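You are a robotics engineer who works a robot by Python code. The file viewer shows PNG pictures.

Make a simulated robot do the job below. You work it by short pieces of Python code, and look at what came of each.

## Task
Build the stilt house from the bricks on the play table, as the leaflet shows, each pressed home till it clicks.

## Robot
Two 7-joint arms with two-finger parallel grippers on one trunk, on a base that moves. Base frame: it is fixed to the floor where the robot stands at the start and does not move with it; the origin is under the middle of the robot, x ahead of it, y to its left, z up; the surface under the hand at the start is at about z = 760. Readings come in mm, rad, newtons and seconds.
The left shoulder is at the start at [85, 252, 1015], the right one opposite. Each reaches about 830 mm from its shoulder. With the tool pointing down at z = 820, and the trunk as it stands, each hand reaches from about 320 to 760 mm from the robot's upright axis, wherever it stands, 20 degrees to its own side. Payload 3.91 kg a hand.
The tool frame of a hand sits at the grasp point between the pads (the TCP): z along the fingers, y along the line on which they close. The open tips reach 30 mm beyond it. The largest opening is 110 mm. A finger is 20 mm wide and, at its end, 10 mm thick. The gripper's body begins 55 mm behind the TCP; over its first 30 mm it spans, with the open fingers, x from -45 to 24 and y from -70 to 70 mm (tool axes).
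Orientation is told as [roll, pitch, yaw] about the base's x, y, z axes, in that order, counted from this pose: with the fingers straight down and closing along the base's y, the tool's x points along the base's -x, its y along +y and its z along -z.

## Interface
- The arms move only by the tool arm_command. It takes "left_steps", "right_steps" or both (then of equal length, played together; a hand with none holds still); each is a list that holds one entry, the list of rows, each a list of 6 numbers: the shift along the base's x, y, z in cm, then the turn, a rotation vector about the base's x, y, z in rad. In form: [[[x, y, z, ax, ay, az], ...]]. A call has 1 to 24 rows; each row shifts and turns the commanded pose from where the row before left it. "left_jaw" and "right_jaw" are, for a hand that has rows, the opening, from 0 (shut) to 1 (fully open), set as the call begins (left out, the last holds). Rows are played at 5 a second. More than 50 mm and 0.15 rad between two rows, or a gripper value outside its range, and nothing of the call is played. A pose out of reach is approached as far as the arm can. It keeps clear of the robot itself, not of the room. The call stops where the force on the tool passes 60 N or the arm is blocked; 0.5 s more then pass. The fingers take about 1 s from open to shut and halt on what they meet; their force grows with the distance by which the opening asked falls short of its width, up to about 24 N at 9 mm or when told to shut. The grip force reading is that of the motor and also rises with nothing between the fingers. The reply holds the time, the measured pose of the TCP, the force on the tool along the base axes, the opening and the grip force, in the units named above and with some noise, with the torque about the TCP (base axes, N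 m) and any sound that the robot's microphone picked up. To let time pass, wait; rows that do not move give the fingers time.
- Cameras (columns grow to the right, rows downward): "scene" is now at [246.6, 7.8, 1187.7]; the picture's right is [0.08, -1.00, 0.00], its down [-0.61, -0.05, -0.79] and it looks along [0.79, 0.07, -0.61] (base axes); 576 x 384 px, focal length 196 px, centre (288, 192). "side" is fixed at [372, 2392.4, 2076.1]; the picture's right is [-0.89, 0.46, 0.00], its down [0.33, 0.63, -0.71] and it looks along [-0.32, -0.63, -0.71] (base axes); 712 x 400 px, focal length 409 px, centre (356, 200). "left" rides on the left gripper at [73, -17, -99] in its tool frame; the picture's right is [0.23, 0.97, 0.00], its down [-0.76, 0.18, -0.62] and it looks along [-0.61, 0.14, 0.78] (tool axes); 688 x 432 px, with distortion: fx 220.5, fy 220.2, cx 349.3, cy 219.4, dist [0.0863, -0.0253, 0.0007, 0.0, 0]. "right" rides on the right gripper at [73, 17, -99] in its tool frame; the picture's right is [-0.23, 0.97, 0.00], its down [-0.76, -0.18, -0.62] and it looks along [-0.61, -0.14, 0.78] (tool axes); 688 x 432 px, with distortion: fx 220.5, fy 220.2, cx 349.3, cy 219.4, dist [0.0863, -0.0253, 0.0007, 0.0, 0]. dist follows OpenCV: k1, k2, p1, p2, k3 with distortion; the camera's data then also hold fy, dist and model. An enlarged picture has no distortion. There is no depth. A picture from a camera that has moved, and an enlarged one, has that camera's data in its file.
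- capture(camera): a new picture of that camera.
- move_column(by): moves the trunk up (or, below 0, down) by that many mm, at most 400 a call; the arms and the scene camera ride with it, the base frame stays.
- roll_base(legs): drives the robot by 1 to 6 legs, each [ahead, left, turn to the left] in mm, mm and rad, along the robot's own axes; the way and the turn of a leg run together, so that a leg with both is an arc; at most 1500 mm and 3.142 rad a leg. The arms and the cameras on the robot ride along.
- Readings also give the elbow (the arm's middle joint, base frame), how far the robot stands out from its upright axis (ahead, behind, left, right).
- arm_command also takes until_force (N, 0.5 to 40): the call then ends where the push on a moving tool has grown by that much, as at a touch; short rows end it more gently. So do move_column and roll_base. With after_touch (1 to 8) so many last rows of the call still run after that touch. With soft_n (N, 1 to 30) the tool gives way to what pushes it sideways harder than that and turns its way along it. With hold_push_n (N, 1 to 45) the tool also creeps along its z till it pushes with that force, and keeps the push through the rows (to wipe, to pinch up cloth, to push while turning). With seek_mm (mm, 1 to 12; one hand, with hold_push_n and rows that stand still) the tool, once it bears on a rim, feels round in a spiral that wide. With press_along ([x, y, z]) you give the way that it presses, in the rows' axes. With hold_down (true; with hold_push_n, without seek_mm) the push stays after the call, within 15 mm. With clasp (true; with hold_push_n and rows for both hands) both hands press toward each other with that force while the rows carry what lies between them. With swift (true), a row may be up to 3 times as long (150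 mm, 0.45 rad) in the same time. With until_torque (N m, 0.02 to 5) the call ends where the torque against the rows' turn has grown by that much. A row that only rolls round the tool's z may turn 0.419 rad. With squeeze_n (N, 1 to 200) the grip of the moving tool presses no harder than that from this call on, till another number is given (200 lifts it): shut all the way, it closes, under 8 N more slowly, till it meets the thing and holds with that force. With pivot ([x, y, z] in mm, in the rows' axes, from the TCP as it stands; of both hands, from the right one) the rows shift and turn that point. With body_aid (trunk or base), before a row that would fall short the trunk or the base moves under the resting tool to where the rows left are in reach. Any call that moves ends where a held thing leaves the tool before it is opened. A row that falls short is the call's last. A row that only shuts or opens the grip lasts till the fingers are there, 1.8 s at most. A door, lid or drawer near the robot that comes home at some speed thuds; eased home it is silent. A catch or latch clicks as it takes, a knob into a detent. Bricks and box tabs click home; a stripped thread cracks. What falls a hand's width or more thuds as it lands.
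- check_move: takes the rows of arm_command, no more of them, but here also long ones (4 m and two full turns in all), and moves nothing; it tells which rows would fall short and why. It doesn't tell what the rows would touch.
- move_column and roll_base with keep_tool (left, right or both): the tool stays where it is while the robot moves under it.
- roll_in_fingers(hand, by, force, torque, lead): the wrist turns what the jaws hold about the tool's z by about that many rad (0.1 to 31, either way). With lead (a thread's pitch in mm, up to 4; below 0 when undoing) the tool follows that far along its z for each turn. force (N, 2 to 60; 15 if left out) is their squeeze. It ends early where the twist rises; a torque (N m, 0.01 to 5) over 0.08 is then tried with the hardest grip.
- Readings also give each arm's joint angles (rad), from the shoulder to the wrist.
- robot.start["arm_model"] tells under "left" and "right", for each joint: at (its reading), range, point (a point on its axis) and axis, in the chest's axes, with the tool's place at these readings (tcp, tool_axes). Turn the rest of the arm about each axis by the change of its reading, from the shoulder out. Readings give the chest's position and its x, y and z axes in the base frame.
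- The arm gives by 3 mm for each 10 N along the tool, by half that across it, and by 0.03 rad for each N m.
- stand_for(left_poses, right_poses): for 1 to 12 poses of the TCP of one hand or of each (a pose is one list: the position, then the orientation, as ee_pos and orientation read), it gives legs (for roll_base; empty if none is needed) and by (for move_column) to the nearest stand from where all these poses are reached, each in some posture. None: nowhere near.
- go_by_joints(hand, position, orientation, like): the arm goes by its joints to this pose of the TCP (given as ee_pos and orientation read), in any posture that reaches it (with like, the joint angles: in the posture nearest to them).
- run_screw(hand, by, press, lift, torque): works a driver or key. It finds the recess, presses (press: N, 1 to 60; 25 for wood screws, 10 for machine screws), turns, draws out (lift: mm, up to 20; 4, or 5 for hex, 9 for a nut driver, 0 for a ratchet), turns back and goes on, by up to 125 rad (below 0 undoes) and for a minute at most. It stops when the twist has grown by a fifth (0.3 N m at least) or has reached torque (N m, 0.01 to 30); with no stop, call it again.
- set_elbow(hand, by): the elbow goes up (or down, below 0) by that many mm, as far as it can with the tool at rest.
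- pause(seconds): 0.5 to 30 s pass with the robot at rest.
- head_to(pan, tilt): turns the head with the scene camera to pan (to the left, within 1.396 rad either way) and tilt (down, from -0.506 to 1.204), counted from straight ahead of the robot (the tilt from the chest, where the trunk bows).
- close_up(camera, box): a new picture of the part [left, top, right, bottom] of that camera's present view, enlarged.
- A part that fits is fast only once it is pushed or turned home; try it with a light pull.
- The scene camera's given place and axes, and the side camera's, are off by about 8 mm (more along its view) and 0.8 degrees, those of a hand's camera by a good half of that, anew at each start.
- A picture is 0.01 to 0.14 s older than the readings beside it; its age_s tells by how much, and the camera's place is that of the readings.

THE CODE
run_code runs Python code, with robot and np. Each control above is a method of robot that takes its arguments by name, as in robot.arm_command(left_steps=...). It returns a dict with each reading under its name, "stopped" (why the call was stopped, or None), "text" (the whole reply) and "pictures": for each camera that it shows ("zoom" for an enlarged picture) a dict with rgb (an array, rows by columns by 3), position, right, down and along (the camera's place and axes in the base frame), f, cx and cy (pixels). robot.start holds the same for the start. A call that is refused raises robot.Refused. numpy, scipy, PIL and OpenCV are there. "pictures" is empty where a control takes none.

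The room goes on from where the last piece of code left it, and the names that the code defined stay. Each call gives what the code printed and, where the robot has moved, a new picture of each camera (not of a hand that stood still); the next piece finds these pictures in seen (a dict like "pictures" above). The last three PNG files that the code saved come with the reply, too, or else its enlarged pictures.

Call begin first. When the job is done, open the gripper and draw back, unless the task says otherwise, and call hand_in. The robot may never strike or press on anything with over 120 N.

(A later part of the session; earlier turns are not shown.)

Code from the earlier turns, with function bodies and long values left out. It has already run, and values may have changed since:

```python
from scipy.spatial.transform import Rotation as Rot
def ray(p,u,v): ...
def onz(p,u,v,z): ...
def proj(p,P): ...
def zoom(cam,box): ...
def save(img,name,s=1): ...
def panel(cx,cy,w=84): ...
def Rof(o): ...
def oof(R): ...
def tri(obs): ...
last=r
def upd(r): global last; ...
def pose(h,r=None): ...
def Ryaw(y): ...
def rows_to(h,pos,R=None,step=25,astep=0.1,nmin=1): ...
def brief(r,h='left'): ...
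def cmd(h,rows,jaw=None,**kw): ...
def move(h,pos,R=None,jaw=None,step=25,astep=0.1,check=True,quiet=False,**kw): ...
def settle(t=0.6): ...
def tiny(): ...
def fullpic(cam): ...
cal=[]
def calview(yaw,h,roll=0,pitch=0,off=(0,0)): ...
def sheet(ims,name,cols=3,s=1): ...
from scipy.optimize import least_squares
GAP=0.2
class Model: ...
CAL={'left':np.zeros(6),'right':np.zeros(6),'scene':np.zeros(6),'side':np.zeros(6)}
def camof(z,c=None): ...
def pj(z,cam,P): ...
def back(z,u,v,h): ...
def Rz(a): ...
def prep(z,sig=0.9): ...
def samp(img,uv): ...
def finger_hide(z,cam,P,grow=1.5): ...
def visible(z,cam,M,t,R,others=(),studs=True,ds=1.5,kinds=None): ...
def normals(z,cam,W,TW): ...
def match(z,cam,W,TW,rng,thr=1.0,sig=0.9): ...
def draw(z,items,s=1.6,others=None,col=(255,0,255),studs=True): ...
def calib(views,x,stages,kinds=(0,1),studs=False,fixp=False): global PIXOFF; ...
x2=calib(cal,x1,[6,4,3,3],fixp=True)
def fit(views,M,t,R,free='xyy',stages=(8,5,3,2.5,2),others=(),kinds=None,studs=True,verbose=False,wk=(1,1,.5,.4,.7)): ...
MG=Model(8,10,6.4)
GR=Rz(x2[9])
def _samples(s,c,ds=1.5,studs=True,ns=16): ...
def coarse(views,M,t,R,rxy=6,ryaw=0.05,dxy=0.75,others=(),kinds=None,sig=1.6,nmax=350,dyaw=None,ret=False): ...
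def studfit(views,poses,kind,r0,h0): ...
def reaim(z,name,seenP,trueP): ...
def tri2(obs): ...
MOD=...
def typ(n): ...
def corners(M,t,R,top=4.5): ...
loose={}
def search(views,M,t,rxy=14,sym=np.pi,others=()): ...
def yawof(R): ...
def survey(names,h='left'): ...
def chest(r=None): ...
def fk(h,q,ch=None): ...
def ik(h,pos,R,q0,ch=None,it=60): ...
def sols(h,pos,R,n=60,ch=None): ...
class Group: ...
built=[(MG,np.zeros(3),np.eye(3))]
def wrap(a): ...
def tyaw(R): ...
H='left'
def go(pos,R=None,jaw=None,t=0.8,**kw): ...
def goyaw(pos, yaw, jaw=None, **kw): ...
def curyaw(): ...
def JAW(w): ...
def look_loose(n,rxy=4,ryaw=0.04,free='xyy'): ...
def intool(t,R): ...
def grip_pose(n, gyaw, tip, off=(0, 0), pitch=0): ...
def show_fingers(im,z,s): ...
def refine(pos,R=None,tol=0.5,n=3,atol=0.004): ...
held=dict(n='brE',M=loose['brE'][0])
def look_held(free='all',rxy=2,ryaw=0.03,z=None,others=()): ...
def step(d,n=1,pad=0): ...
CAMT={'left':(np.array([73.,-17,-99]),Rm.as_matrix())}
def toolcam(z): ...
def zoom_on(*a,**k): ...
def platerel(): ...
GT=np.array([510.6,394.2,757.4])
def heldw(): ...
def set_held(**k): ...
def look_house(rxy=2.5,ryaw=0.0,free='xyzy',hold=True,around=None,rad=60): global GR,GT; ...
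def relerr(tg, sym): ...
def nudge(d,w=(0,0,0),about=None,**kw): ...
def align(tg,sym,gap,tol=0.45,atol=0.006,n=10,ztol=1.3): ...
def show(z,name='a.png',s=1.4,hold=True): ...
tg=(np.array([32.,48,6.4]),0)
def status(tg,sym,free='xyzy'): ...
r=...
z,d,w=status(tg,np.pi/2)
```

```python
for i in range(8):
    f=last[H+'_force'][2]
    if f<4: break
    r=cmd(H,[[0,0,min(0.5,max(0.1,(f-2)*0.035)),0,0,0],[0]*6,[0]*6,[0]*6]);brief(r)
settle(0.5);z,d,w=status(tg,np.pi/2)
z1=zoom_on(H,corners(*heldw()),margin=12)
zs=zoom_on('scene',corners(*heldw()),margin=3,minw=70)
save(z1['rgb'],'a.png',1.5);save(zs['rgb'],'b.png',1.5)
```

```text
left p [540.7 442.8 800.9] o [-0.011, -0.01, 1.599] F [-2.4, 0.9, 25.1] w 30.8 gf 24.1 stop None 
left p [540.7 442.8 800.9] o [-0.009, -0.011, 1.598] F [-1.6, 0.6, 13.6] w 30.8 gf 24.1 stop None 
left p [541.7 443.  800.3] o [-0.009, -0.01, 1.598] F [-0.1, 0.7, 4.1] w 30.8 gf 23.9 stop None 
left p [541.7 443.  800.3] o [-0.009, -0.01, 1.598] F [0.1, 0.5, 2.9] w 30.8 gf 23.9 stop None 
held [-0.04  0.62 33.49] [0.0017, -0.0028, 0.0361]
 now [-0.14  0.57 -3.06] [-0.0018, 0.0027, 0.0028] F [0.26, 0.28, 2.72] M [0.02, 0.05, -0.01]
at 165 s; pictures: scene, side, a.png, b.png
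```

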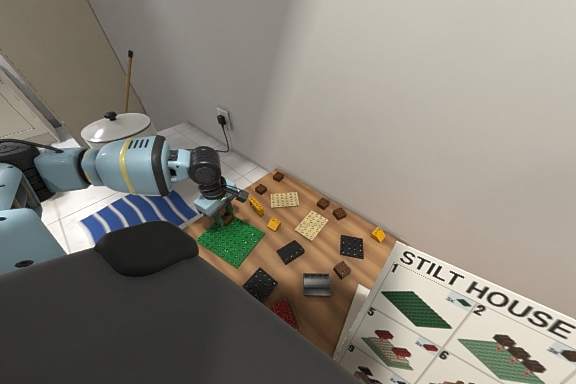

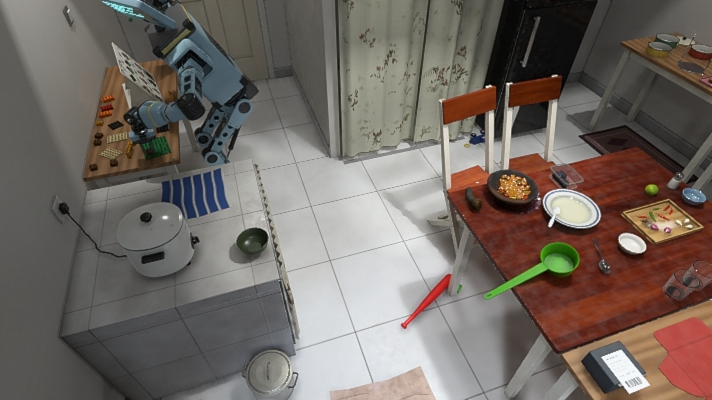

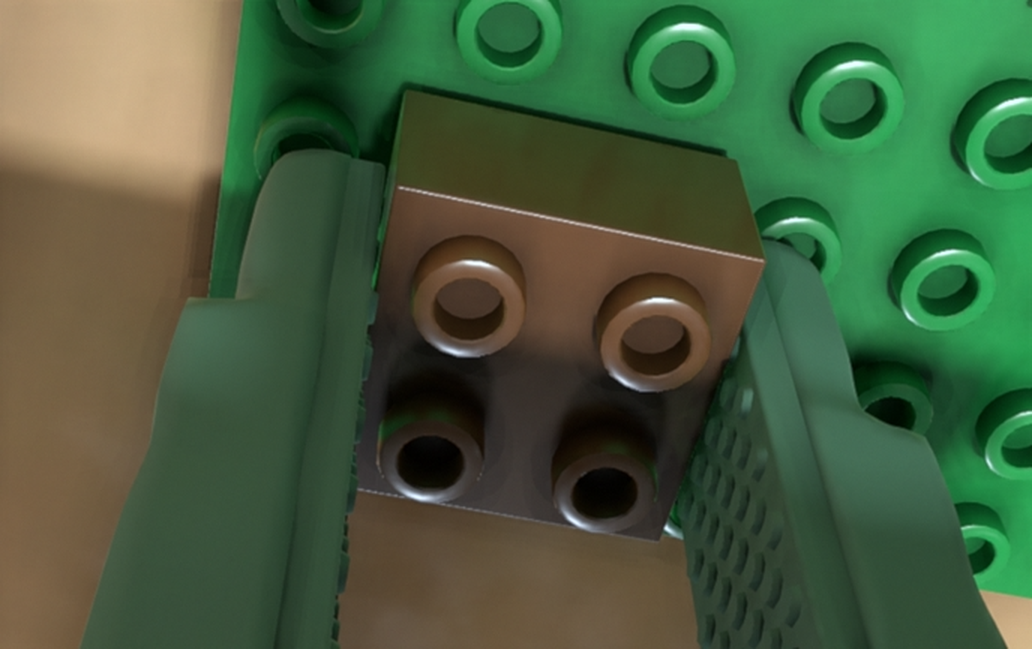

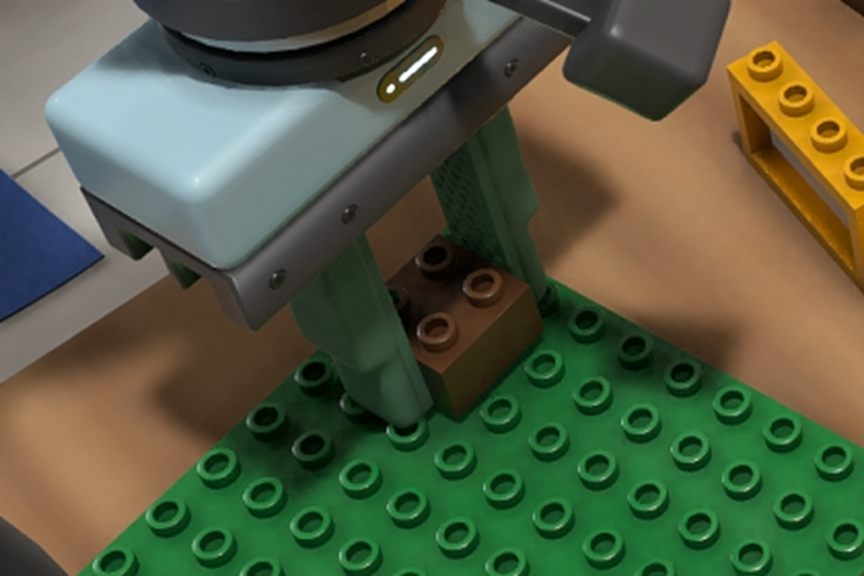

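```python
r=cmd(H,[[0]*6]*3,jaw=JAW(38));brief(r)
M,t,R=heldw()
r=nudge([0,0,6]);settle(0.6);brief(last)
held['t'],held['R']=intool(t,R)
z,d,w=status(tg,np.pi/2,'all')
r=cmd(H,[[0]*6]*2,jaw=0);settle(0.8);brief(last)
z,d,w=status(tg,np.pi/2,'all');tiny()
```

```text
left p [541.5 442.9 800.3] o [-0.007, -0.01, 1.598] F [-0.4, -0.3, 3.4] w 37.9 gf 0.1 stop None 
left p [541.  442.4 805.6] o [-0.009, -0.01, 1.598] F [0.0, -0.6, -0.5] w 37.9 gf 0.1 stop None 
held [ 0.05  1.39 37.81] [0.0084, -0.0, 0.029]
 now [-1.14  1.01 -3.66] [-0.0084, -0.0003, 0.0123] F [-0.15, 0.24, 0.25] M [-0.02, 0.0, -0.03]
left p [541.1 442.4 805.7] o [-0.009, -0.01, 1.598] F [-0.8, -0.7, 0.4] w 30.8 gf 24.1 stop None 
held [-0.09  0.48 38.11] [0.0075, -0.0007, 0.0302]
 now [-3.78  0.44 -3.4 ] [-0.0076, 0.0004, 0.0123] F [-0.15, -0.13, 0.23] M [0.0, 0.01, -0.03]
at 169 s; pictures: scene, left, side, t.png
```

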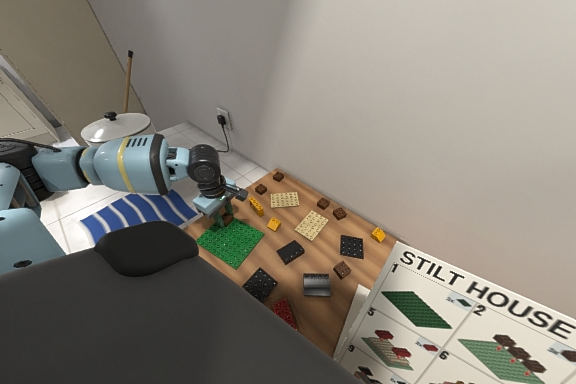

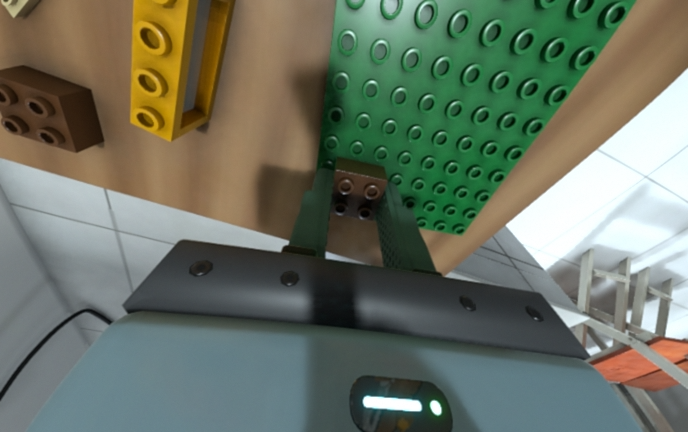

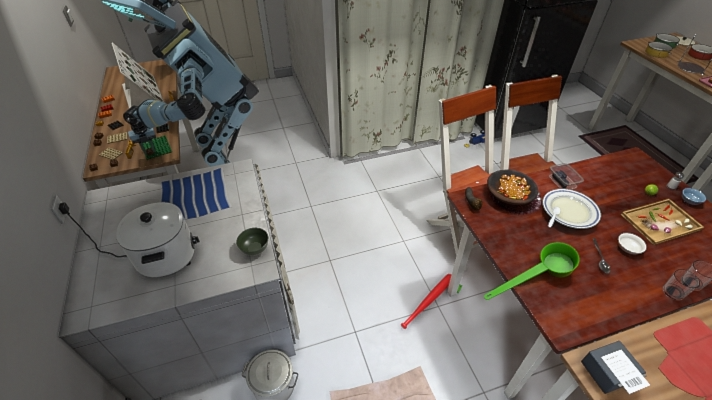

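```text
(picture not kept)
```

```python
r=nudge([0,0,5]);settle(0.6)
set_held();look_house(rxy=5,ryaw=0.03);print(GT,yawof(GR))
z=align(tg,np.pi/2,6.5,tol=0.6);show(z,s=1.2)
r=nudge([0,0,-8],step=1,until_force=3);settle(0.5)
z,d,w=status(tg,np.pi/2)
r=cmd(H,[[0]*6]*3,hold_push_n=22,seek_mm=2);brief(r);settle(0.5)
z,d,w=status(tg,np.pi/2);show(z,'b.png',s=1.2)
```

```text
held [-0.06  0.48 38.11] [0.0063, -0.0011, 0.0301]
[507.04 393.91 757.49] 0.04224738717236724
 err [-3.71  0.39 -8.47] [-0.0064, 0.0009, 0.0124]
 err [-0.3  -0.06 -6.99] [0.0067, -0.0007, 0.0037]
held [-0.1   0.5  38.16] [-0.0046, 0.0009, 0.0402]
 now [ 0.07 -0.78 -2.55] [0.0047, -0.0007, 0.001] F [-0.37, 0.11, 0.4] M [-0.01, 0.04, 0.01]
left p [537.5 445.5 800.9] o [-0.013, 0.004, 1.623] F [-0.4, -0.2, 1.8] w 30.8 gf 24.2 stop stopped in row 3 (left hand): it sank and bears again, or is held from two sides; the commanded pose is now the measured one ['the left tool went since the first touch: [0.1, 1.1, -3.0]', 'heard: click', 'stopped in row 3 (left hand): it sank and bears again, or is held from two sides; the commanded pose is now the measured one']
held [-0.11  0.53 38.14] [-0.0077, -0.0051, 0.056]
 now [ 0.56 -1.34  1.01] [0.0074, 0.0055, -0.0018] F [-0.15, 0.62, 2.81] M [-0.01, 0.09, 0.02]
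at 184 s; pictures: scene, left, side, a.png, b.png
```

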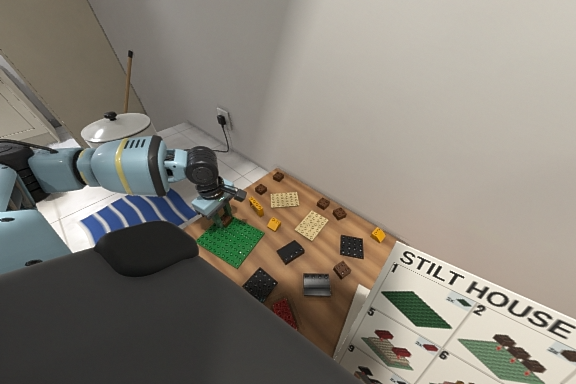

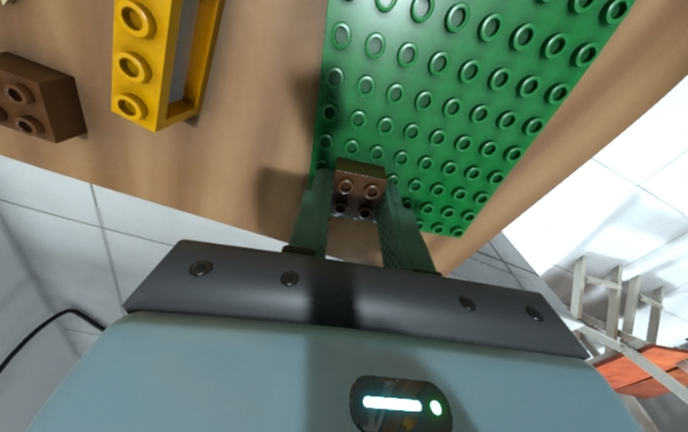

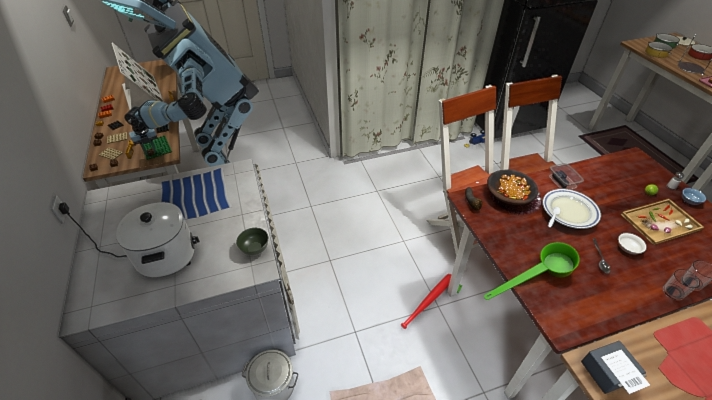

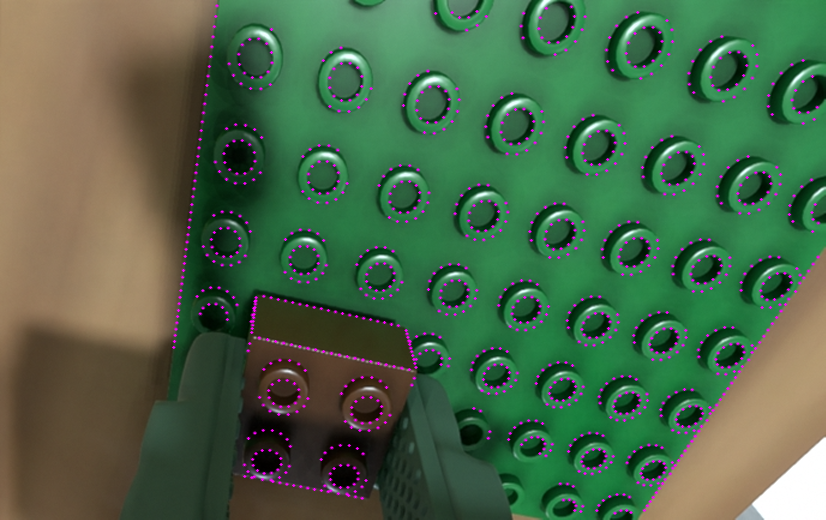

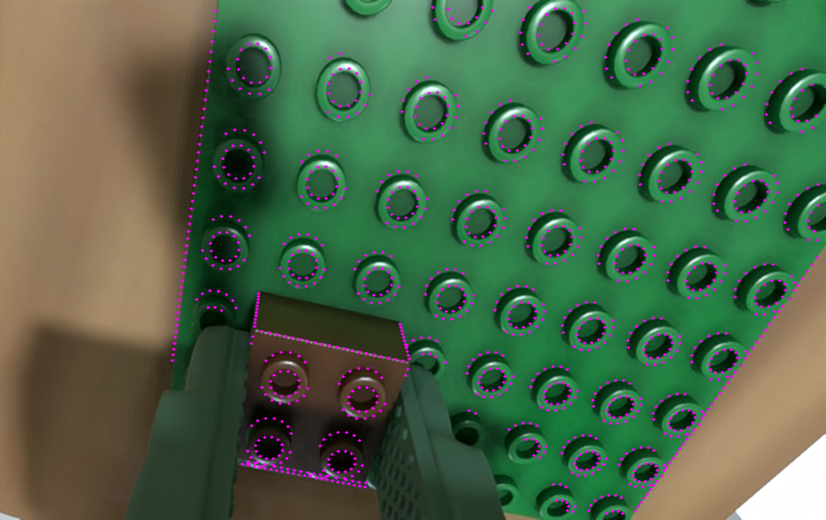

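```python
zA=zoom_on(H,corners(*heldw()),margin=8);zB=zoom_on(H,np.array([[a,b,6] for a in(-28,64) for b in(-12,80)])@GR.T+GT,margin=3)
hb=[heldw()]
for kinds in (None,(0,1,2,5),(5,),(2,),(3,)):
    t,R=fit([zB],MG,GT,GR,'all',stages=(5,4,3,2),others=hb,kinds=kinds)
    t2,R2=fit([zA],hb[0][0],hb[0][1],hb[0][2],'xyzy',stages=(5,4,3),kinds=kinds)
    print(kinds,'plate',t,Rot.from_matrix(R).as_euler('xyz').round(4).tolist(),'brick in plate',(t2-t)@R-tg[0])
t,R=fit([zB],MG,GT,GR,'all',stages=(5,4,3,2),others=hb)
for kinds in ((0,1),(0,1,4),(5,),(2,),None):
    t2,R2=fit([zA],hb[0][0],hb[0][1],R,'xyz',stages=(5,4,3),kinds=kinds);print(kinds,(t2-t)@R-tg[0])
save(draw(zA,[(MG,t,R),(hb[0][0],t+R@tg[0],R)],2.0),'a.png');save(draw(zB,[(MG,t,R),(hb[0][0],t+R@tg[0],R)],1.6),'b.png')
```

```text
None plate [508.56 394.79 757.24] [-0.0028, -0.0025, 0.0599] brick in plate [-0.1   0.88 -0.92]
(0, 1, 2, 5) plate [508.57 394.77 757.23] [-0.003, -0.0022, 0.06] brick in plate [ 0.05  0.64 -0.4 ]
(5,) plate [508.64 394.75 757.35] [-0.0016, -0.0017, 0.0597] brick in plate [ 0.08 -0.28  0.65]
(2,) plate [508.86 394.59 757.65] [-0.0047, -0.0046, 0.0608] brick in plate [-0.26  0.39 -0.53]
(3,) plate [508.62 394.75 757.83] [-0.0038, -0.0017, 0.0603] brick in plate [ 0.07 -0.15  0.39]
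(0, 1) [ 0.12  0.55 -0.01]
(0, 1, 4) [-0.02  0.72 -0.35]
(5,) [ 0.1  -0.12  0.64]
(2,) [-0.15  0.45 -0.36]
None [-0.11  0.85 -0.66]
at 184 s; pictures: a.png, b.png
```

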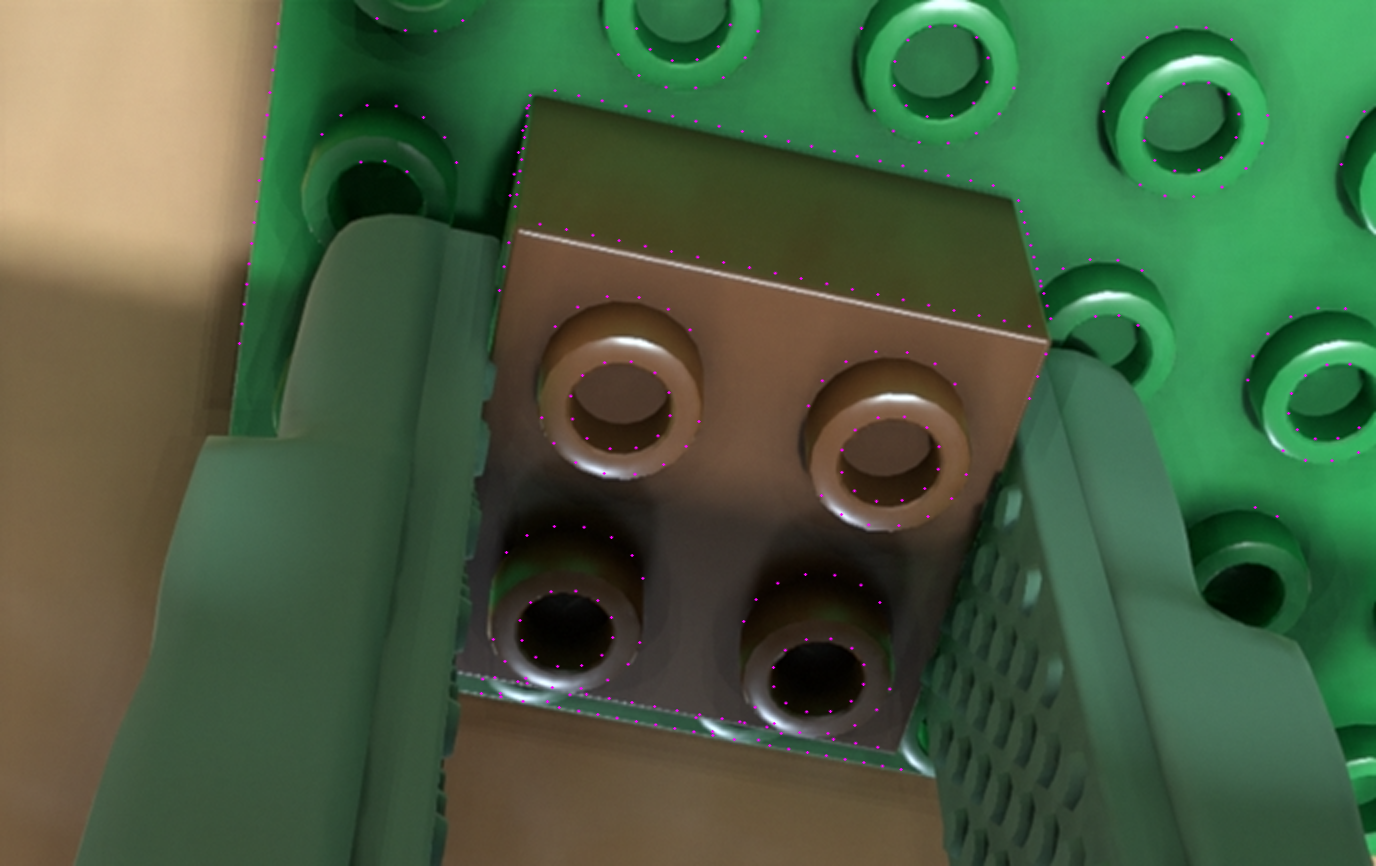

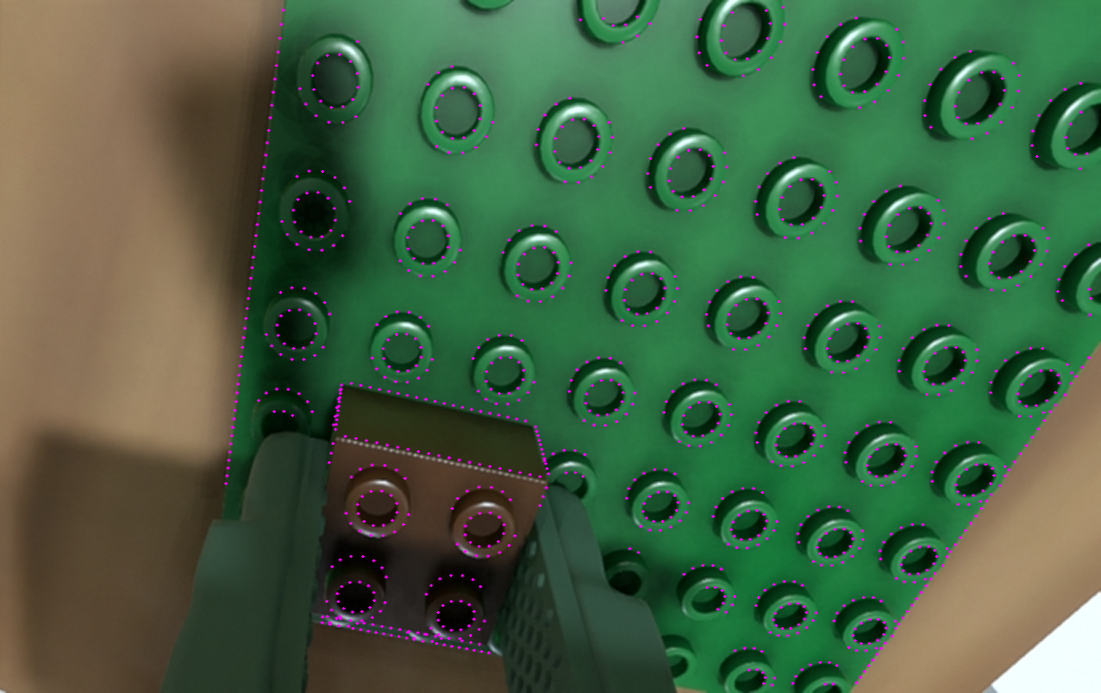

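```python
GT,GR=t,Rz(yawof(R))
r=cmd(H,[[0]*6]*3,jaw=JAW(44));brief(r)
built.append((MOD['br'],tg[0].copy(),np.eye(3)));held=None;del loose['brE']
r=nudge([0,0,28]);settle(0.5)
c=GT+GR@(tg[0]+[0,0,10]);dv=[]
for yaw,off,hz in ((1.6,0,825),(1.6,35,825),(0.8,15,830),(0,0,825),(0,35,830),(-0.8,15,835),(-1.5,0,825),(-1.5,35,825)):
    Rt=Ryaw(yaw);p=c+Rt[:,0]*off;p[2]=hz
    go(np.r_[p[:2],850],Rt,jaw=1,t=0.5);go(p,Rt)
    z=zoom_on(H,np.array([c+[a,b,0] for a in(-30,30) for b in(-30,30)]),margin=0)
    G=Group(built);t,R=coarse([z],G,GT,GR,4,0.01,nmax=600);t,R=fit([z],G,t,R,'xyzy',stages=(5,4,3));t,R=fit([z],G,t,R,'all',stages=(4,3),verbose=True)
    dv.append((z,t,R))
go(np.r_[p[:2],870],Ryaw(-1.5),t=0.5)
sheet([draw(z,[(G,t,R)],1) for z,t,R in dv],'a.png',4,0.6)
```

```text
left p [537.6 445.4 800.9] o [-0.011, 0.004, 1.623] F [-0.9, -0.1, 2.1] w 44.7 gf 0.0 stop None 
fit [504.67 394.81 758.48] [ 0.01 -0.    0.06] n 586 med px 1.08
fit [504.55 395.   757.13] [-0.    0.01  0.07] n 445 med px 1.08
fit [503.91 394.52 758.01] [-0.    0.    0.06] n 773 med px 0.44
fit [503.59 394.15 758.74] [-0.    0.01  0.06] n 704 med px 0.43
fit [502.75 394.53 758.74] [-0.01  0.01  0.06] n 613 med px 0.4
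fit [504.37 393.13 758.7 ] [-0.    0.01  0.06] n 926 med px 0.46
fit [504.6  391.02 758.03] [-0.    0.01  0.06] n 615 med px 0.77
fit [503.38 392.37 757.89] [0.   0.01 0.06] n 721 med px 0.6
at 215 s; pictures: scene, left, side, a.png
```

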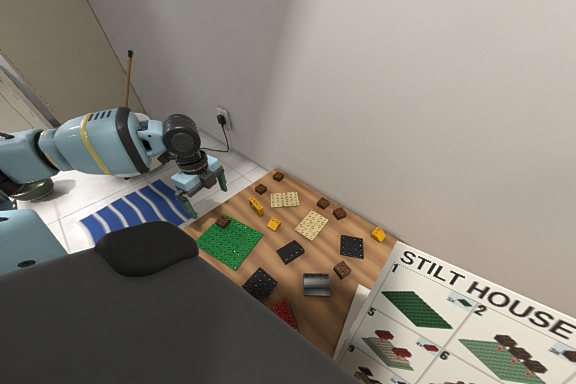

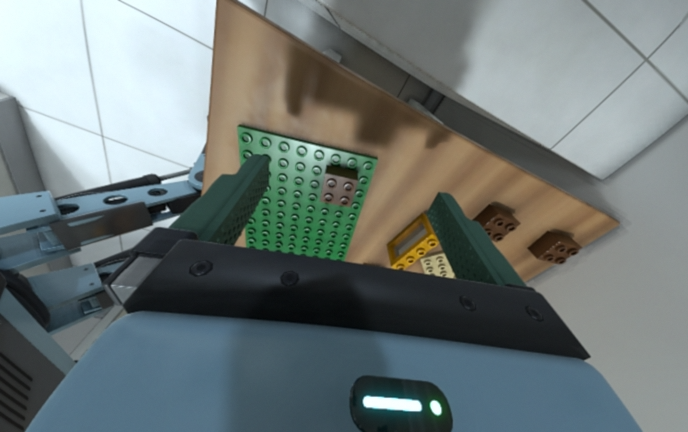

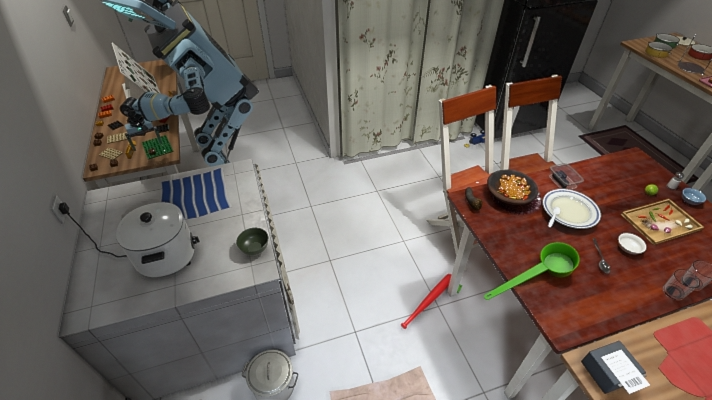

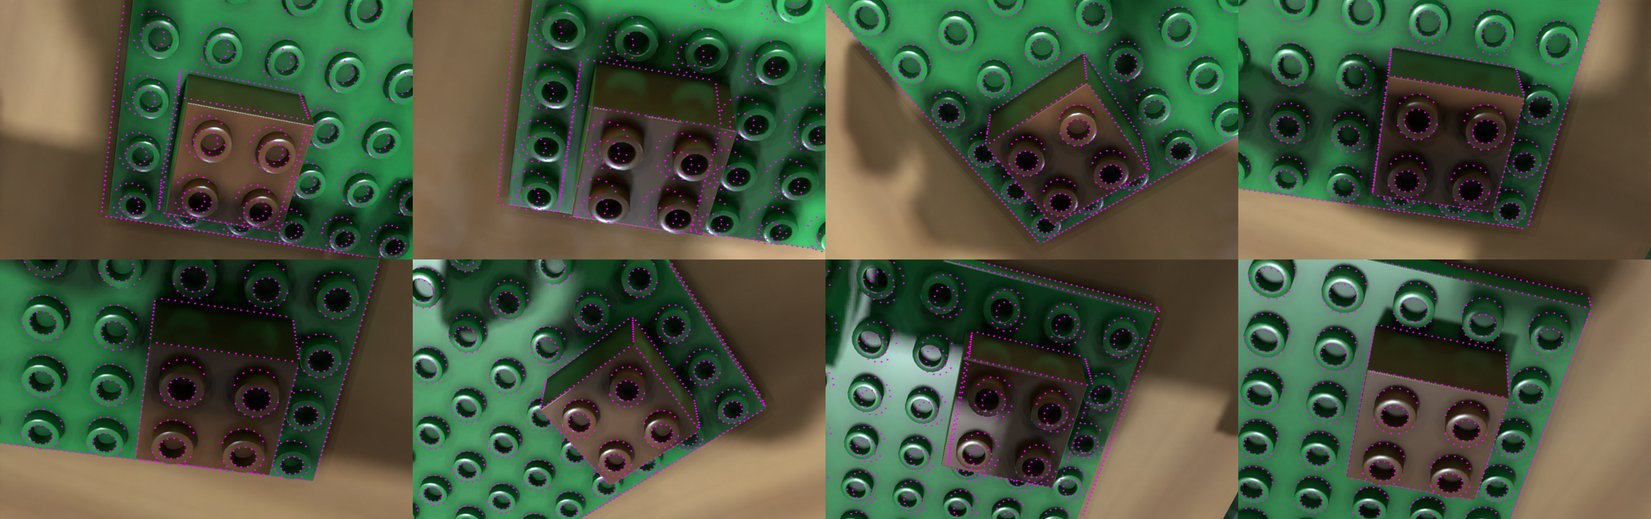

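```python
GT=np.array([503.3,394.2,758.]);G=Group(built);dv2=[]
for z,_,_ in dv:
    t,R=coarse([z],G,GT,GR,4,0.01,dxy=0.5,nmax=600);t,R=fit([z],G,t,R,'xyzy',stages=(6,5,4,3));t,R=fit([z],G,t,R,'all',stages=(4,4,3),verbose=True);dv2.append((z,t,R))
# joint fit of sizes: gap, brick height, ring radii and heights
def feat(P,K,par,part):
    gap,hb,sr,str_,sth,sir,sih,hp=par;M,t,R=part;L=(P-t).copy();e=np.isin(K,(0,1,4))
    for ax,half in((0,M.a),(1,M.b)):
        m=e&(abs(abs(L[:,ax])-half)<1e-3);L[m,ax]-=np.sign(L[m,ax])*(gap-GAP)/2
    if M.h>10: L[e,2]*=hb/M.h
    else: L[e,2]=6.4-(6.4-L[e,2])*hp/6.4
    s=~e;c=M.S[np.argmin(np.linalg.norm(L[s,None,:2]-M.S[None,:,:2],axis=2),1)].copy();u=(L[s]-c)*[1,1,0];u/=np.linalg.norm(u,axis=1)[:,None]
    if M.h>10: c[:,2]=hb
    k=K[s];rr=np.select([k==3,k==2,k==5],[sr,str_,sir]);hh=np.select([k==3,k==2,k==5],[0,sth,sih])
    L[s]=c+u*rr[:,None]+np.c_[0*hh,0*hh,hh];return L+t
par=np.array([0.4,19.2,4.7,4.6,4.4,2.9,4.4,6.4]);ps=[(t,R) for z,t,R in dv2]
for rng in (4,3,3,2.5):
    data=[]
    for i,(z,_,_) in enumerate(dv2):
        t,R=ps[i];cam=camof(z)
        for j,part in enumerate(built):
            oth=[(b[0],t+R@b[1],R@b[2]) for k,b in enumerate(built) if k!=j]
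            P,T,K=visible(z,cam,part[0],t+R@part[1],R,oth);P=P+part[1]
            q,n,ok,g=match(z,cam,feat(P,K,par,part)@R.T+t,T@R.T,rng,thr=1.5);data.append((i,z,cam,part,P[ok],K[ok],q[ok],n[ok]))
    def res(y):
        o=[]
        for i,z,cam,part,P,K,q,n in data:
            d=y[8+6*i:14+6*i];t,R=ps[i]
            o.append(((pj(z,cam,feat(P,K,y[:8],part)@(Rot.from_rotvec(d[3:]/50).as_matrix()@R).T+t+d[:3])-q)*n).sum(1)*np.where(K==3,0.5,1))
        return np.concatenate(o)
    s=least_squares(res,np.r_[par,np.zeros(6*len(dv2))],loss='cauchy',f_scale=0.6,max_nfev=15);par=s.x[:8]
    ps=[(t+s.x[8+6*i:11+6*i],Rot.from_rotvec(s.x[11+6*i:14+6*i]/50).as_matrix()@R) for i,(t,R) in enumerate(ps)]
    print(par,np.median(abs(s.fun)))
for t,R in ps: print(t+R@tg[0],Rot.from_matrix(R).as_euler('xyz').round(4).tolist())
tiny()
```

```text
fit [502.62 395.28 758.32] [-0.    0.    0.06] n 782 med px 0.44
fit [500.98 394.18 757.88] [-0.01 -0.    0.06] n 643 med px 0.5
fit [503.9  394.52 758.03] [-0.    0.    0.06] n 774 med px 0.43
fit [503.59 394.15 758.74] [-0.    0.01  0.06] n 703 med px 0.43
fit [502.75 394.53 758.74] [-0.01  0.01  0.06] n 613 med px 0.4
fit [504.37 393.13 758.7 ] [-0.    0.01  0.06] n 926 med px 0.46
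fit [502.73 391.38 758.29] [-0.    0.    0.06] n 831 med px 0.53
fit [503.38 392.37 757.89] [0.   0.01 0.06] n 721 med px 0.6
[ 0.54 19.22  4.71  4.65  4.01  2.94  4.11  6.18] 0.29457750696693064
[ 0.55 19.22  4.7   4.67  3.97  2.95  4.1   6.18] 0.2912260257597957
[ 0.56 19.22  4.7   4.67  3.96  2.95  4.1   6.19] 0.2920340553960016
[ 0.56 19.22  4.7   4.67  3.95  2.94  4.09  6.19] 0.2889577795580582
[531.72 444.98 765.19] [-0.0036, -0.0019, 0.0607]
[530.05 443.85 764.71] [-0.005, -0.0017, 0.0612]
[532.83 444.37 764.59] [-0.0028, -0.0009, 0.0624]
[532.44 444.1  765.15] [-0.0044, 0.0034, 0.0635]
[531.74 444.41 765.01] [-0.004, 0.0062, 0.0613]
[533.2  443.24 765.48] [-0.0016, 0.0047, 0.0626]
[531.78 441.52 765.36] [0.0002, 0.0029, 0.0603]
[532.37 442.65 764.91] [-0.0012, 0.0043, 0.0621]
at 215 s; pictures: t.png
```

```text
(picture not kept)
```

```python
GAP=0.56;STR=4.67;STH=3.96;SIR=2.95;SIH=4.1
def mkmods():
    global MOD,MG
    MOD=dict(br=Model(2,2,19.2),red=Model(2,4,19.2),tan=Model(4,6,6.4),bp=Model(4,4,6.4),win=Model(1,4,38.4),bs=Model(3,4,19.2,True),ys=Model(2,2,19.2,True));MOD['or']=MOD['red'];MG=Model(8,10,6.4)
    for n in loose: loose[n]=(MOD[typ(n)],)+loose[n][1:]
mkmods();built=[(MG,np.zeros(3),np.eye(3)),(MOD['br'],tg[0].copy(),np.eye(3))];G=Group(built)
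obs=[]
for z in cal:
    toolcam(z);t,R=coarse([z],MG,x2[6:9],Rz(x2[9]),3,0.0);t,R=fit([z],MG,t,R,'xyzy',stages=(4,3,2));t,R=fit([z],MG,t,R,'all',stages=(2.5,2,2));o,Rc=camof(z)
    obs.append((0,z,Rc.T@(t-o),Rc.T@R,np.zeros(3)))
for (z,_,_),(t,R) in zip(dv2,ps):
    t,R=fit([z],G,t,R,'all',stages=(3,2.5));o,Rc=camof(z);obs.append((1,z,Rc.T@(t-o),Rc.T@R,tg[0]))
def res(y):
    o=[]
    for g,z,tc,Rcp,ref in obs:
        oc,Rc=camof(z,y[:6]);T=np.r_[y[7+3*g:9+3*g],y[6]];RT=Rz(y[9+3*g])
        o.append((oc+Rc@(tc+Rcp@ref)-T-RT@ref)/0.7);o.append(Rot.from_matrix(Rc@Rcp@RT.T).as_rotvec()/0.002)
    return np.concatenate(o)
s=least_squares(res,np.r_[CAL['left'],757.5,510,393,0.04,503,394,0.06],loss='soft_l1')
sd=np.sqrt(np.diag(np.linalg.inv(s.jac.T@s.jac)))
np.set_printoptions(precision=4);print(CAL['left']);print(s.x);print(sd);print(s.fun.reshape(-1,6).std(0));np.set_printoptions(precision=2)
print('cam in tool',CAMT['left'][0]+CAMT['left'][1]@s.x[:3],'was',CAMT['left'][0]+CAMT['left'][1]@CAL['left'][:3])
CAL['left']=s.x[:6].copy();ZT=s.x[6];GT=np.r_[s.x[10:12],ZT];GR=Rz(s.x[12])
c=GT+GR@[-16,-16,0]
go(np.r_[c[:2],860],Ryaw(0.06),jaw=JAW(20));go(np.r_[c[:2],808])
for i in range(2):
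    r=nudge([0,0,-15],step=1,until_force=3);settle(0.5);look_house(rxy=3,around=np.array([-16,-16,6.4]))
    print(pose(H)[0],last[H+'_mean force'],'TCP over plate top',pose(H)[0][2]-GT[2]-6.4,GT)
    nudge([0,0,4]);settle(0.5)
go(np.r_[c[:2],870]);tiny()
```

```text
[-3.6269 -0.0321 -0.3452  0.0056 -0.0004  0.0033]
[ -4.0964  -0.456   -1.933    0.0018   0.0019   0.0046 759.709  510.658  394.3785   0.0403 502.8329 393.7381   0.062 ]
[0.5415 1.035  1.3262 0.0006 0.0028 0.0035 1.6536 0.3076 0.3312 0.0045 0.4277 0.3905 0.0046]
[0.8041 0.9054 0.5502 1.2978 0.6124 0.4692]
cam in tool [  73.59  -21.34 -100.23] was [ 72.41 -20.59 -99.25]
[491.1 377.9 799.9] [-0.29, -0.01, 0.08] TCP over plate top 34.61129677188351 [503.85 394.76 758.89]
[489.  376.6 800.7] [-0.34, 0.09, 0.33] TCP over plate top 34.61864044135152 [501.79 394.05 759.68]
at 230 s; pictures: scene, left, side, t.png
```

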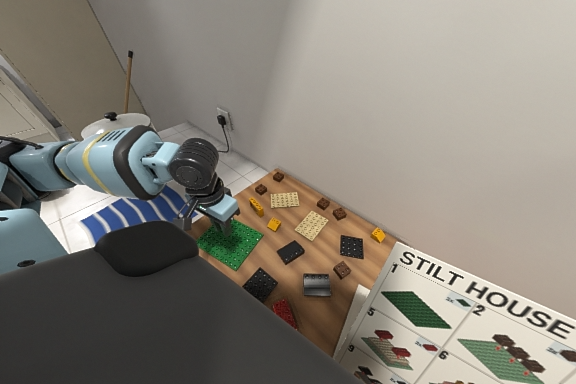

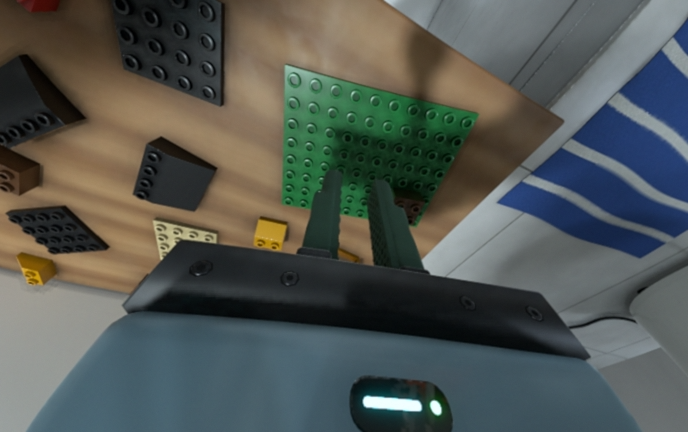

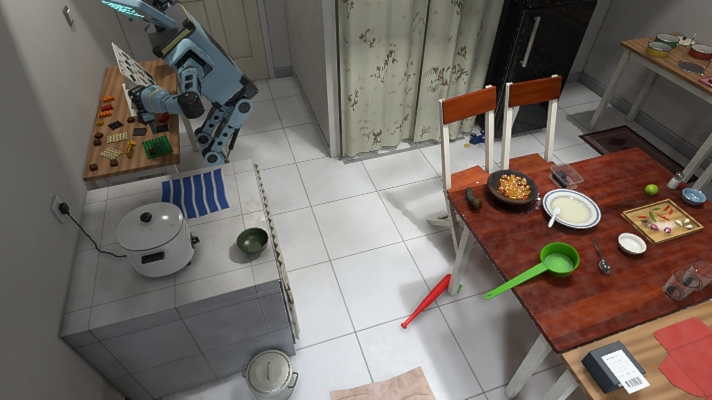

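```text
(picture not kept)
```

```python
ZT=759.5
for n in loose: M,t,R=loose[n];loose[n]=(M,np.r_[t[:2],ZT],R)
loose['bp1']=(MOD['bp'],np.array([453,237,ZT]),Rz(0.1));loose['red1']=(MOD['red'],np.array([426,148,ZT]),Rz(-0.7))
WN=np.array([0.987,-0.159,0]);WD=772
def boxpts(lo,hi,d=10):
    ax=[np.linspace(a,b,max(2,int(np.ceil((b-a)/d))+1)) for a,b in zip(lo,hi)];return np.stack(np.meshgrid(*ax),-1).reshape(-1,3)
def handpts(w):
    an=np.linspace(0,2*np.pi,24,endpoint=False);o=[boxpts((-45,-72,-105),(26,72,-55)),boxpts((45,-48,-135),(105,14,-70))]
    for sg in(1,-1): o+=[boxpts((-10,w/2,5),(10,w/2+11,30),4)*[1,sg,1],boxpts((-11,w/2,-55),(11,w/2+20,5),6)*[1,sg,1]]
    for z in np.arange(-105,-165,-10): o.append(np.c_[46*np.cos(an),46*np.sin(an),0*an+z])
    u=np.random.RandomState(0).randn(200,3);o.append(u/np.linalg.norm(u,axis=1)[:,None]*58+[0,0,-190])
    return np.vstack(o)
from scipy.spatial import cKDTree
a,b=np.meshgrid(np.linspace(0,1,60),np.linspace(0,1,80));a=a.ravel()[:,None];b=b.ravel()[:,None]
LP=[np.array([400,26,760])+a*np.array([149,2,265])+b*np.array([8,-426,0])]
for y in (-15,-60,-300,-360): LP.append(np.array([405,y,760])+a*np.array([120,0,215])+(1-a)*b*np.array([180,0,0]))
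LP.append(np.array([400,26,762])+a*np.array([198,0,0])+b*np.array([8,-426,0]))
LT=cKDTree(np.vstack(LP))
def clear(pos,R,w,skip=(),elbow=None):
    P=handpts(w)@R.T+pos;o=dict(wall=WD-(P@WN).max(),leaf=LT.query(P)[0].min())
    if elbow is not None:
        wr=pos+R@[0,0,-190];s=np.linspace(0,1,20)[:,None];F=wr+s*(elbow-wr);rad=np.interp(s[:,0],[0,0.15,0.4,0.7,1],[45,55,66,55,60])
        o['fa_leaf']=(LT.query(F)[0]-rad).min();o['fa_wall']=(WD-F@WN-rad).min()
    near=(999,'')
    for n,(M,t,Rb) in list(loose.items())+[('house',(b[0],GT+GR@b[1],GR@b[2])) for b in built]:
        if n in skip: continue
        L=(P-t)@Rb;d=np.linalg.norm(np.maximum(np.abs(L-[0,0,(M.h+4.5)/2])-[M.a,M.b,(M.h+4.5)/2],0),axis=1).min();near=min(near,(round(float(d),1),n))
    o={k:round(float(v)) for k,v in o.items()};o['near']=near;return o
def safe(pos,R,w,skip=(),m=8):
    c=clear(pos,R,w,skip)
    if c['wall']<m or c['leaf']<m or c['near'][0]<1.5: raise RuntimeError('too near '+str(c))
    return c
def house_top(): return ZT+max(b[1][2]+b[0].h for b in built)+4.5
def travel(pos,R,jaw=None,z=None):
    # up, across, down; keeps tips and load above everything
    p,Rc=pose(H);z=z or max(house_top(),ZT+43)+30+(22 if not held else max(22,held['t'][2]-30+22))
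    if p[2]<z-3: go(np.r_[p[:2],z],t=0.5,step=20)
    p,Rc=pose(H);zz=max(z,min(p[2],pos[2]));y0=curyaw();y1=tyaw(R);y1=y1-2*np.pi if y1>2.4 else y1
    n=2 if abs(y1-y0)>2.4 else 1;tgt=np.r_[pos[:2],max(zz,pos[2])]
    for k in range(1,n+1):
        Rk=R if k==n else Ryaw((y0+y1)/2);pk=p+(tgt-p)*k/n;pc,Rc=pose(H);w=Rot.from_matrix(Rk@Rc.T).as_rotvec()
        for s in np.linspace(0.1,1,8): safe(pc+s*(pk-pc),Rot.from_rotvec(s*w).as_matrix()@Rc,110 if jaw is None and not held else max(last[H+'_gripper_width'],110*(jaw or 0)))
        go(pk,Rk,jaw,t=0.5 if k<n else 0.7)
    if tgt[2]-pos[2]>1: go(pos,R,step=15,until_force=8)
def pick(n,gyaw,tip,width,off=(0,0),pitch=0,extra=16,lift=True,dry=False):
    global held
    p,Rt=grip_pose(n,gyaw,tip,off,pitch);M=loose[n][0];up=M.h+4.5-tip+10;wo=min(110,width+extra)
    print('clear',clear(p,Rt,wo,(n,)),'yaw',round(tyaw(Rt),2));safe(p,Rt,wo,(n,))
    if dry: return
    travel(p+[0,0,up+14],Rt,JAW(wo));look_loose(n,6,0.06)
    p,Rt=grip_pose(n,gyaw,tip,off,pitch);go(p+[0,0,up],Rt);z=look_loose(n,2.5,0.02,'xyzy')
    p,Rt=grip_pose(n,gyaw,tip,off,pitch);safe(p,Rt,wo,(n,));go(p,Rt,step=6,until_force=6,t=0.5)
    for i in range(4):
        z=look_loose(n,2.5,0.01,'xyzy');p,Rt=grip_pose(n,gyaw,tip,off,pitch);d=p-pose(H)[0]
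        if np.linalg.norm(d[:2])<1.3 and abs(d[2])<0.75 or i==3: break
        nudge(d*0.9,until_force=4);settle(0.5)
    print('grip offset',d)
    cmd(H,[[0]*6]*2,jaw=0);settle(0.8);brief(last)
    if abs(last[H+'_gripper_width']-width)>4: raise RuntimeError('odd width')
    held=dict(n=n,M=M);held['t'],held['R']=intool(*loose[n][1:]);del loose[n]
    if lift:
        nudge([0,0,12],step=6);settle(0.5);return set_held(rxy=3)
    return z
def hover(tg,tool_yaw,gap=22):
    # hand pose that puts the held brick over its seat
    T=GT+GR@tg[0];Rt=Ryaw(tool_yaw);Rb=Rt@held['R'];k=round(wrap(yawof(Rb)-yawof(GR)-tg[1])/tg[2]);RT=GR@Rz(tg[1]+k*tg[2]);Rt=RT@held['R'].T
    assert abs(wrap(tyaw(Rt)-tool_yaw))<0.4,(tyaw(Rt),tool_yaw)
    travel(T+[0,0,gap]-Rt@held['t'],Rt);set_held();look_house(rxy=8,ryaw=0.02);print('house',GT,round(yawof(GR),4))
def press(tg,push=22,seek=2.5):
    z=align(tg,tg[2],7.5,tol=0.7,n=7)
    nudge([0,0,-7],step=1,until_force=3);settle(0.5);status(tg,tg[2])
    r=cmd(H,[[0]*6]*3,hold_push_n=push,seek_mm=seek);brief(r);click='click' in r['text'];settle(0.5)
    look_house(rxy=4,ryaw=0.03,around=tg[0]);z,d,w=status(tg,tg[2]);return click,z
def release(tg,wo,up=30):
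    global held
    M=held['M'];Rl=GR.T@heldw()[2];k=round(wrap(yawof(Rl)-tg[1])/tg[2])
    r=cmd(H,[[0]*6]*2,jaw=JAW(wo));settle(0.5);brief(last)
    built.append((M,np.array(tg[0],float),Rz(tg[1]+k*tg[2])));held=None
    nudge([0,0,up],step=8);settle(0.6);z=look_house(rxy=5,ryaw=0.02);print('house',GT,round(yawof(GR),4));return z
def check_part(i=-1):
    M,t,R=built[i];oth=[(b[0],GT+GR@b[1],GR@b[2]) for b in built if b is not built[i]]
    z=zoom_on(H,corners(M,GT+GR@t,GR@R),margin=8);t2,R2=fit([z],M,GT+GR@t,GR@R,'xyzy',stages=(6,4,3),others=oth);print('seat check',(t2-GT)@GR-t,round(wrap(yawof(R2)-yawof(GR@R)),4))
z=pick('brD',0,7.5,31.4)
tg=(np.array([32.,0,6.4]),0,np.pi/2)
hover(tg,1.63);ok,z=press(tg);print(ok);show(z,s=1.2)
```

```text
clear {'wall': 65, 'leaf': 345, 'near': (23.3, 'win1')} yaw 1.43
fit [714.43 443.8  759.5 ] [0.   0.   1.43] n 252 med px 0.33
fit [713.6  443.23 760.08] [0.   0.   1.43] n 252 med px 0.43
fit [714.06 442.22 759.92] [0.   0.   1.43] n 239 med px 0.35
grip offset [-1.24  0.32  0.12]
left p [715.2 442.1 797.3] o [0.005, -0.004, 1.424] F [0.0, 0.4, 0.2] w 30.8 gf 24.1 stop None 
held [-0.16 -0.12 37.53] [-0.0026, 0.0001, 1.4287]
held [-0.01 -0.16 37.11] [0.0034, -0.0008, 1.6349]
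house [503.03 393.99 759.64] 0.0639
 err [  1.59  -0.75 -21.91] [-0.0006, -0.0035, -0.0008]
 err [-0.34 -0.02 -7.38] [-0.0006, -0.0035, -0.0008]
held [-0.01 -0.16 37.09] [0.0034, -0.0008, 1.6351]
 now [-0.01 -0.12 -3.3 ] [-0.0006, -0.0035, -0.001] F [0.16, 0.06, 0.39] M [0.02, -0.02, 0.01]
left p [534.9 395.7 802.6] o [0.003, -0.007, 1.615] F [1.0, 0.8, 2.9] w 30.8 gf 24.0 stop stopped in row 3 (left hand): it sank and bears again, or is held from two sides; the commanded pose is now the measured one ['the left tool went since the first touch: [0.6, 0.2, -2.9]', 'heard: click', 'stopped in row 3 (left hand): it sank and bears again, or is held from two sides; the commanded pose is now the measured one']
held [-0.06 -0.12 37.08] [-0.0006, -0.0068, 1.6177]
 now [ 0.04 -0.19 -0.08] [-0.0068, 0.0002, 0.0041] F [0.15, 0.65, 3.08] M [-0.06, 0.01, 0.01]
True
at 265 s; pictures: scene, left, side, a.png
```

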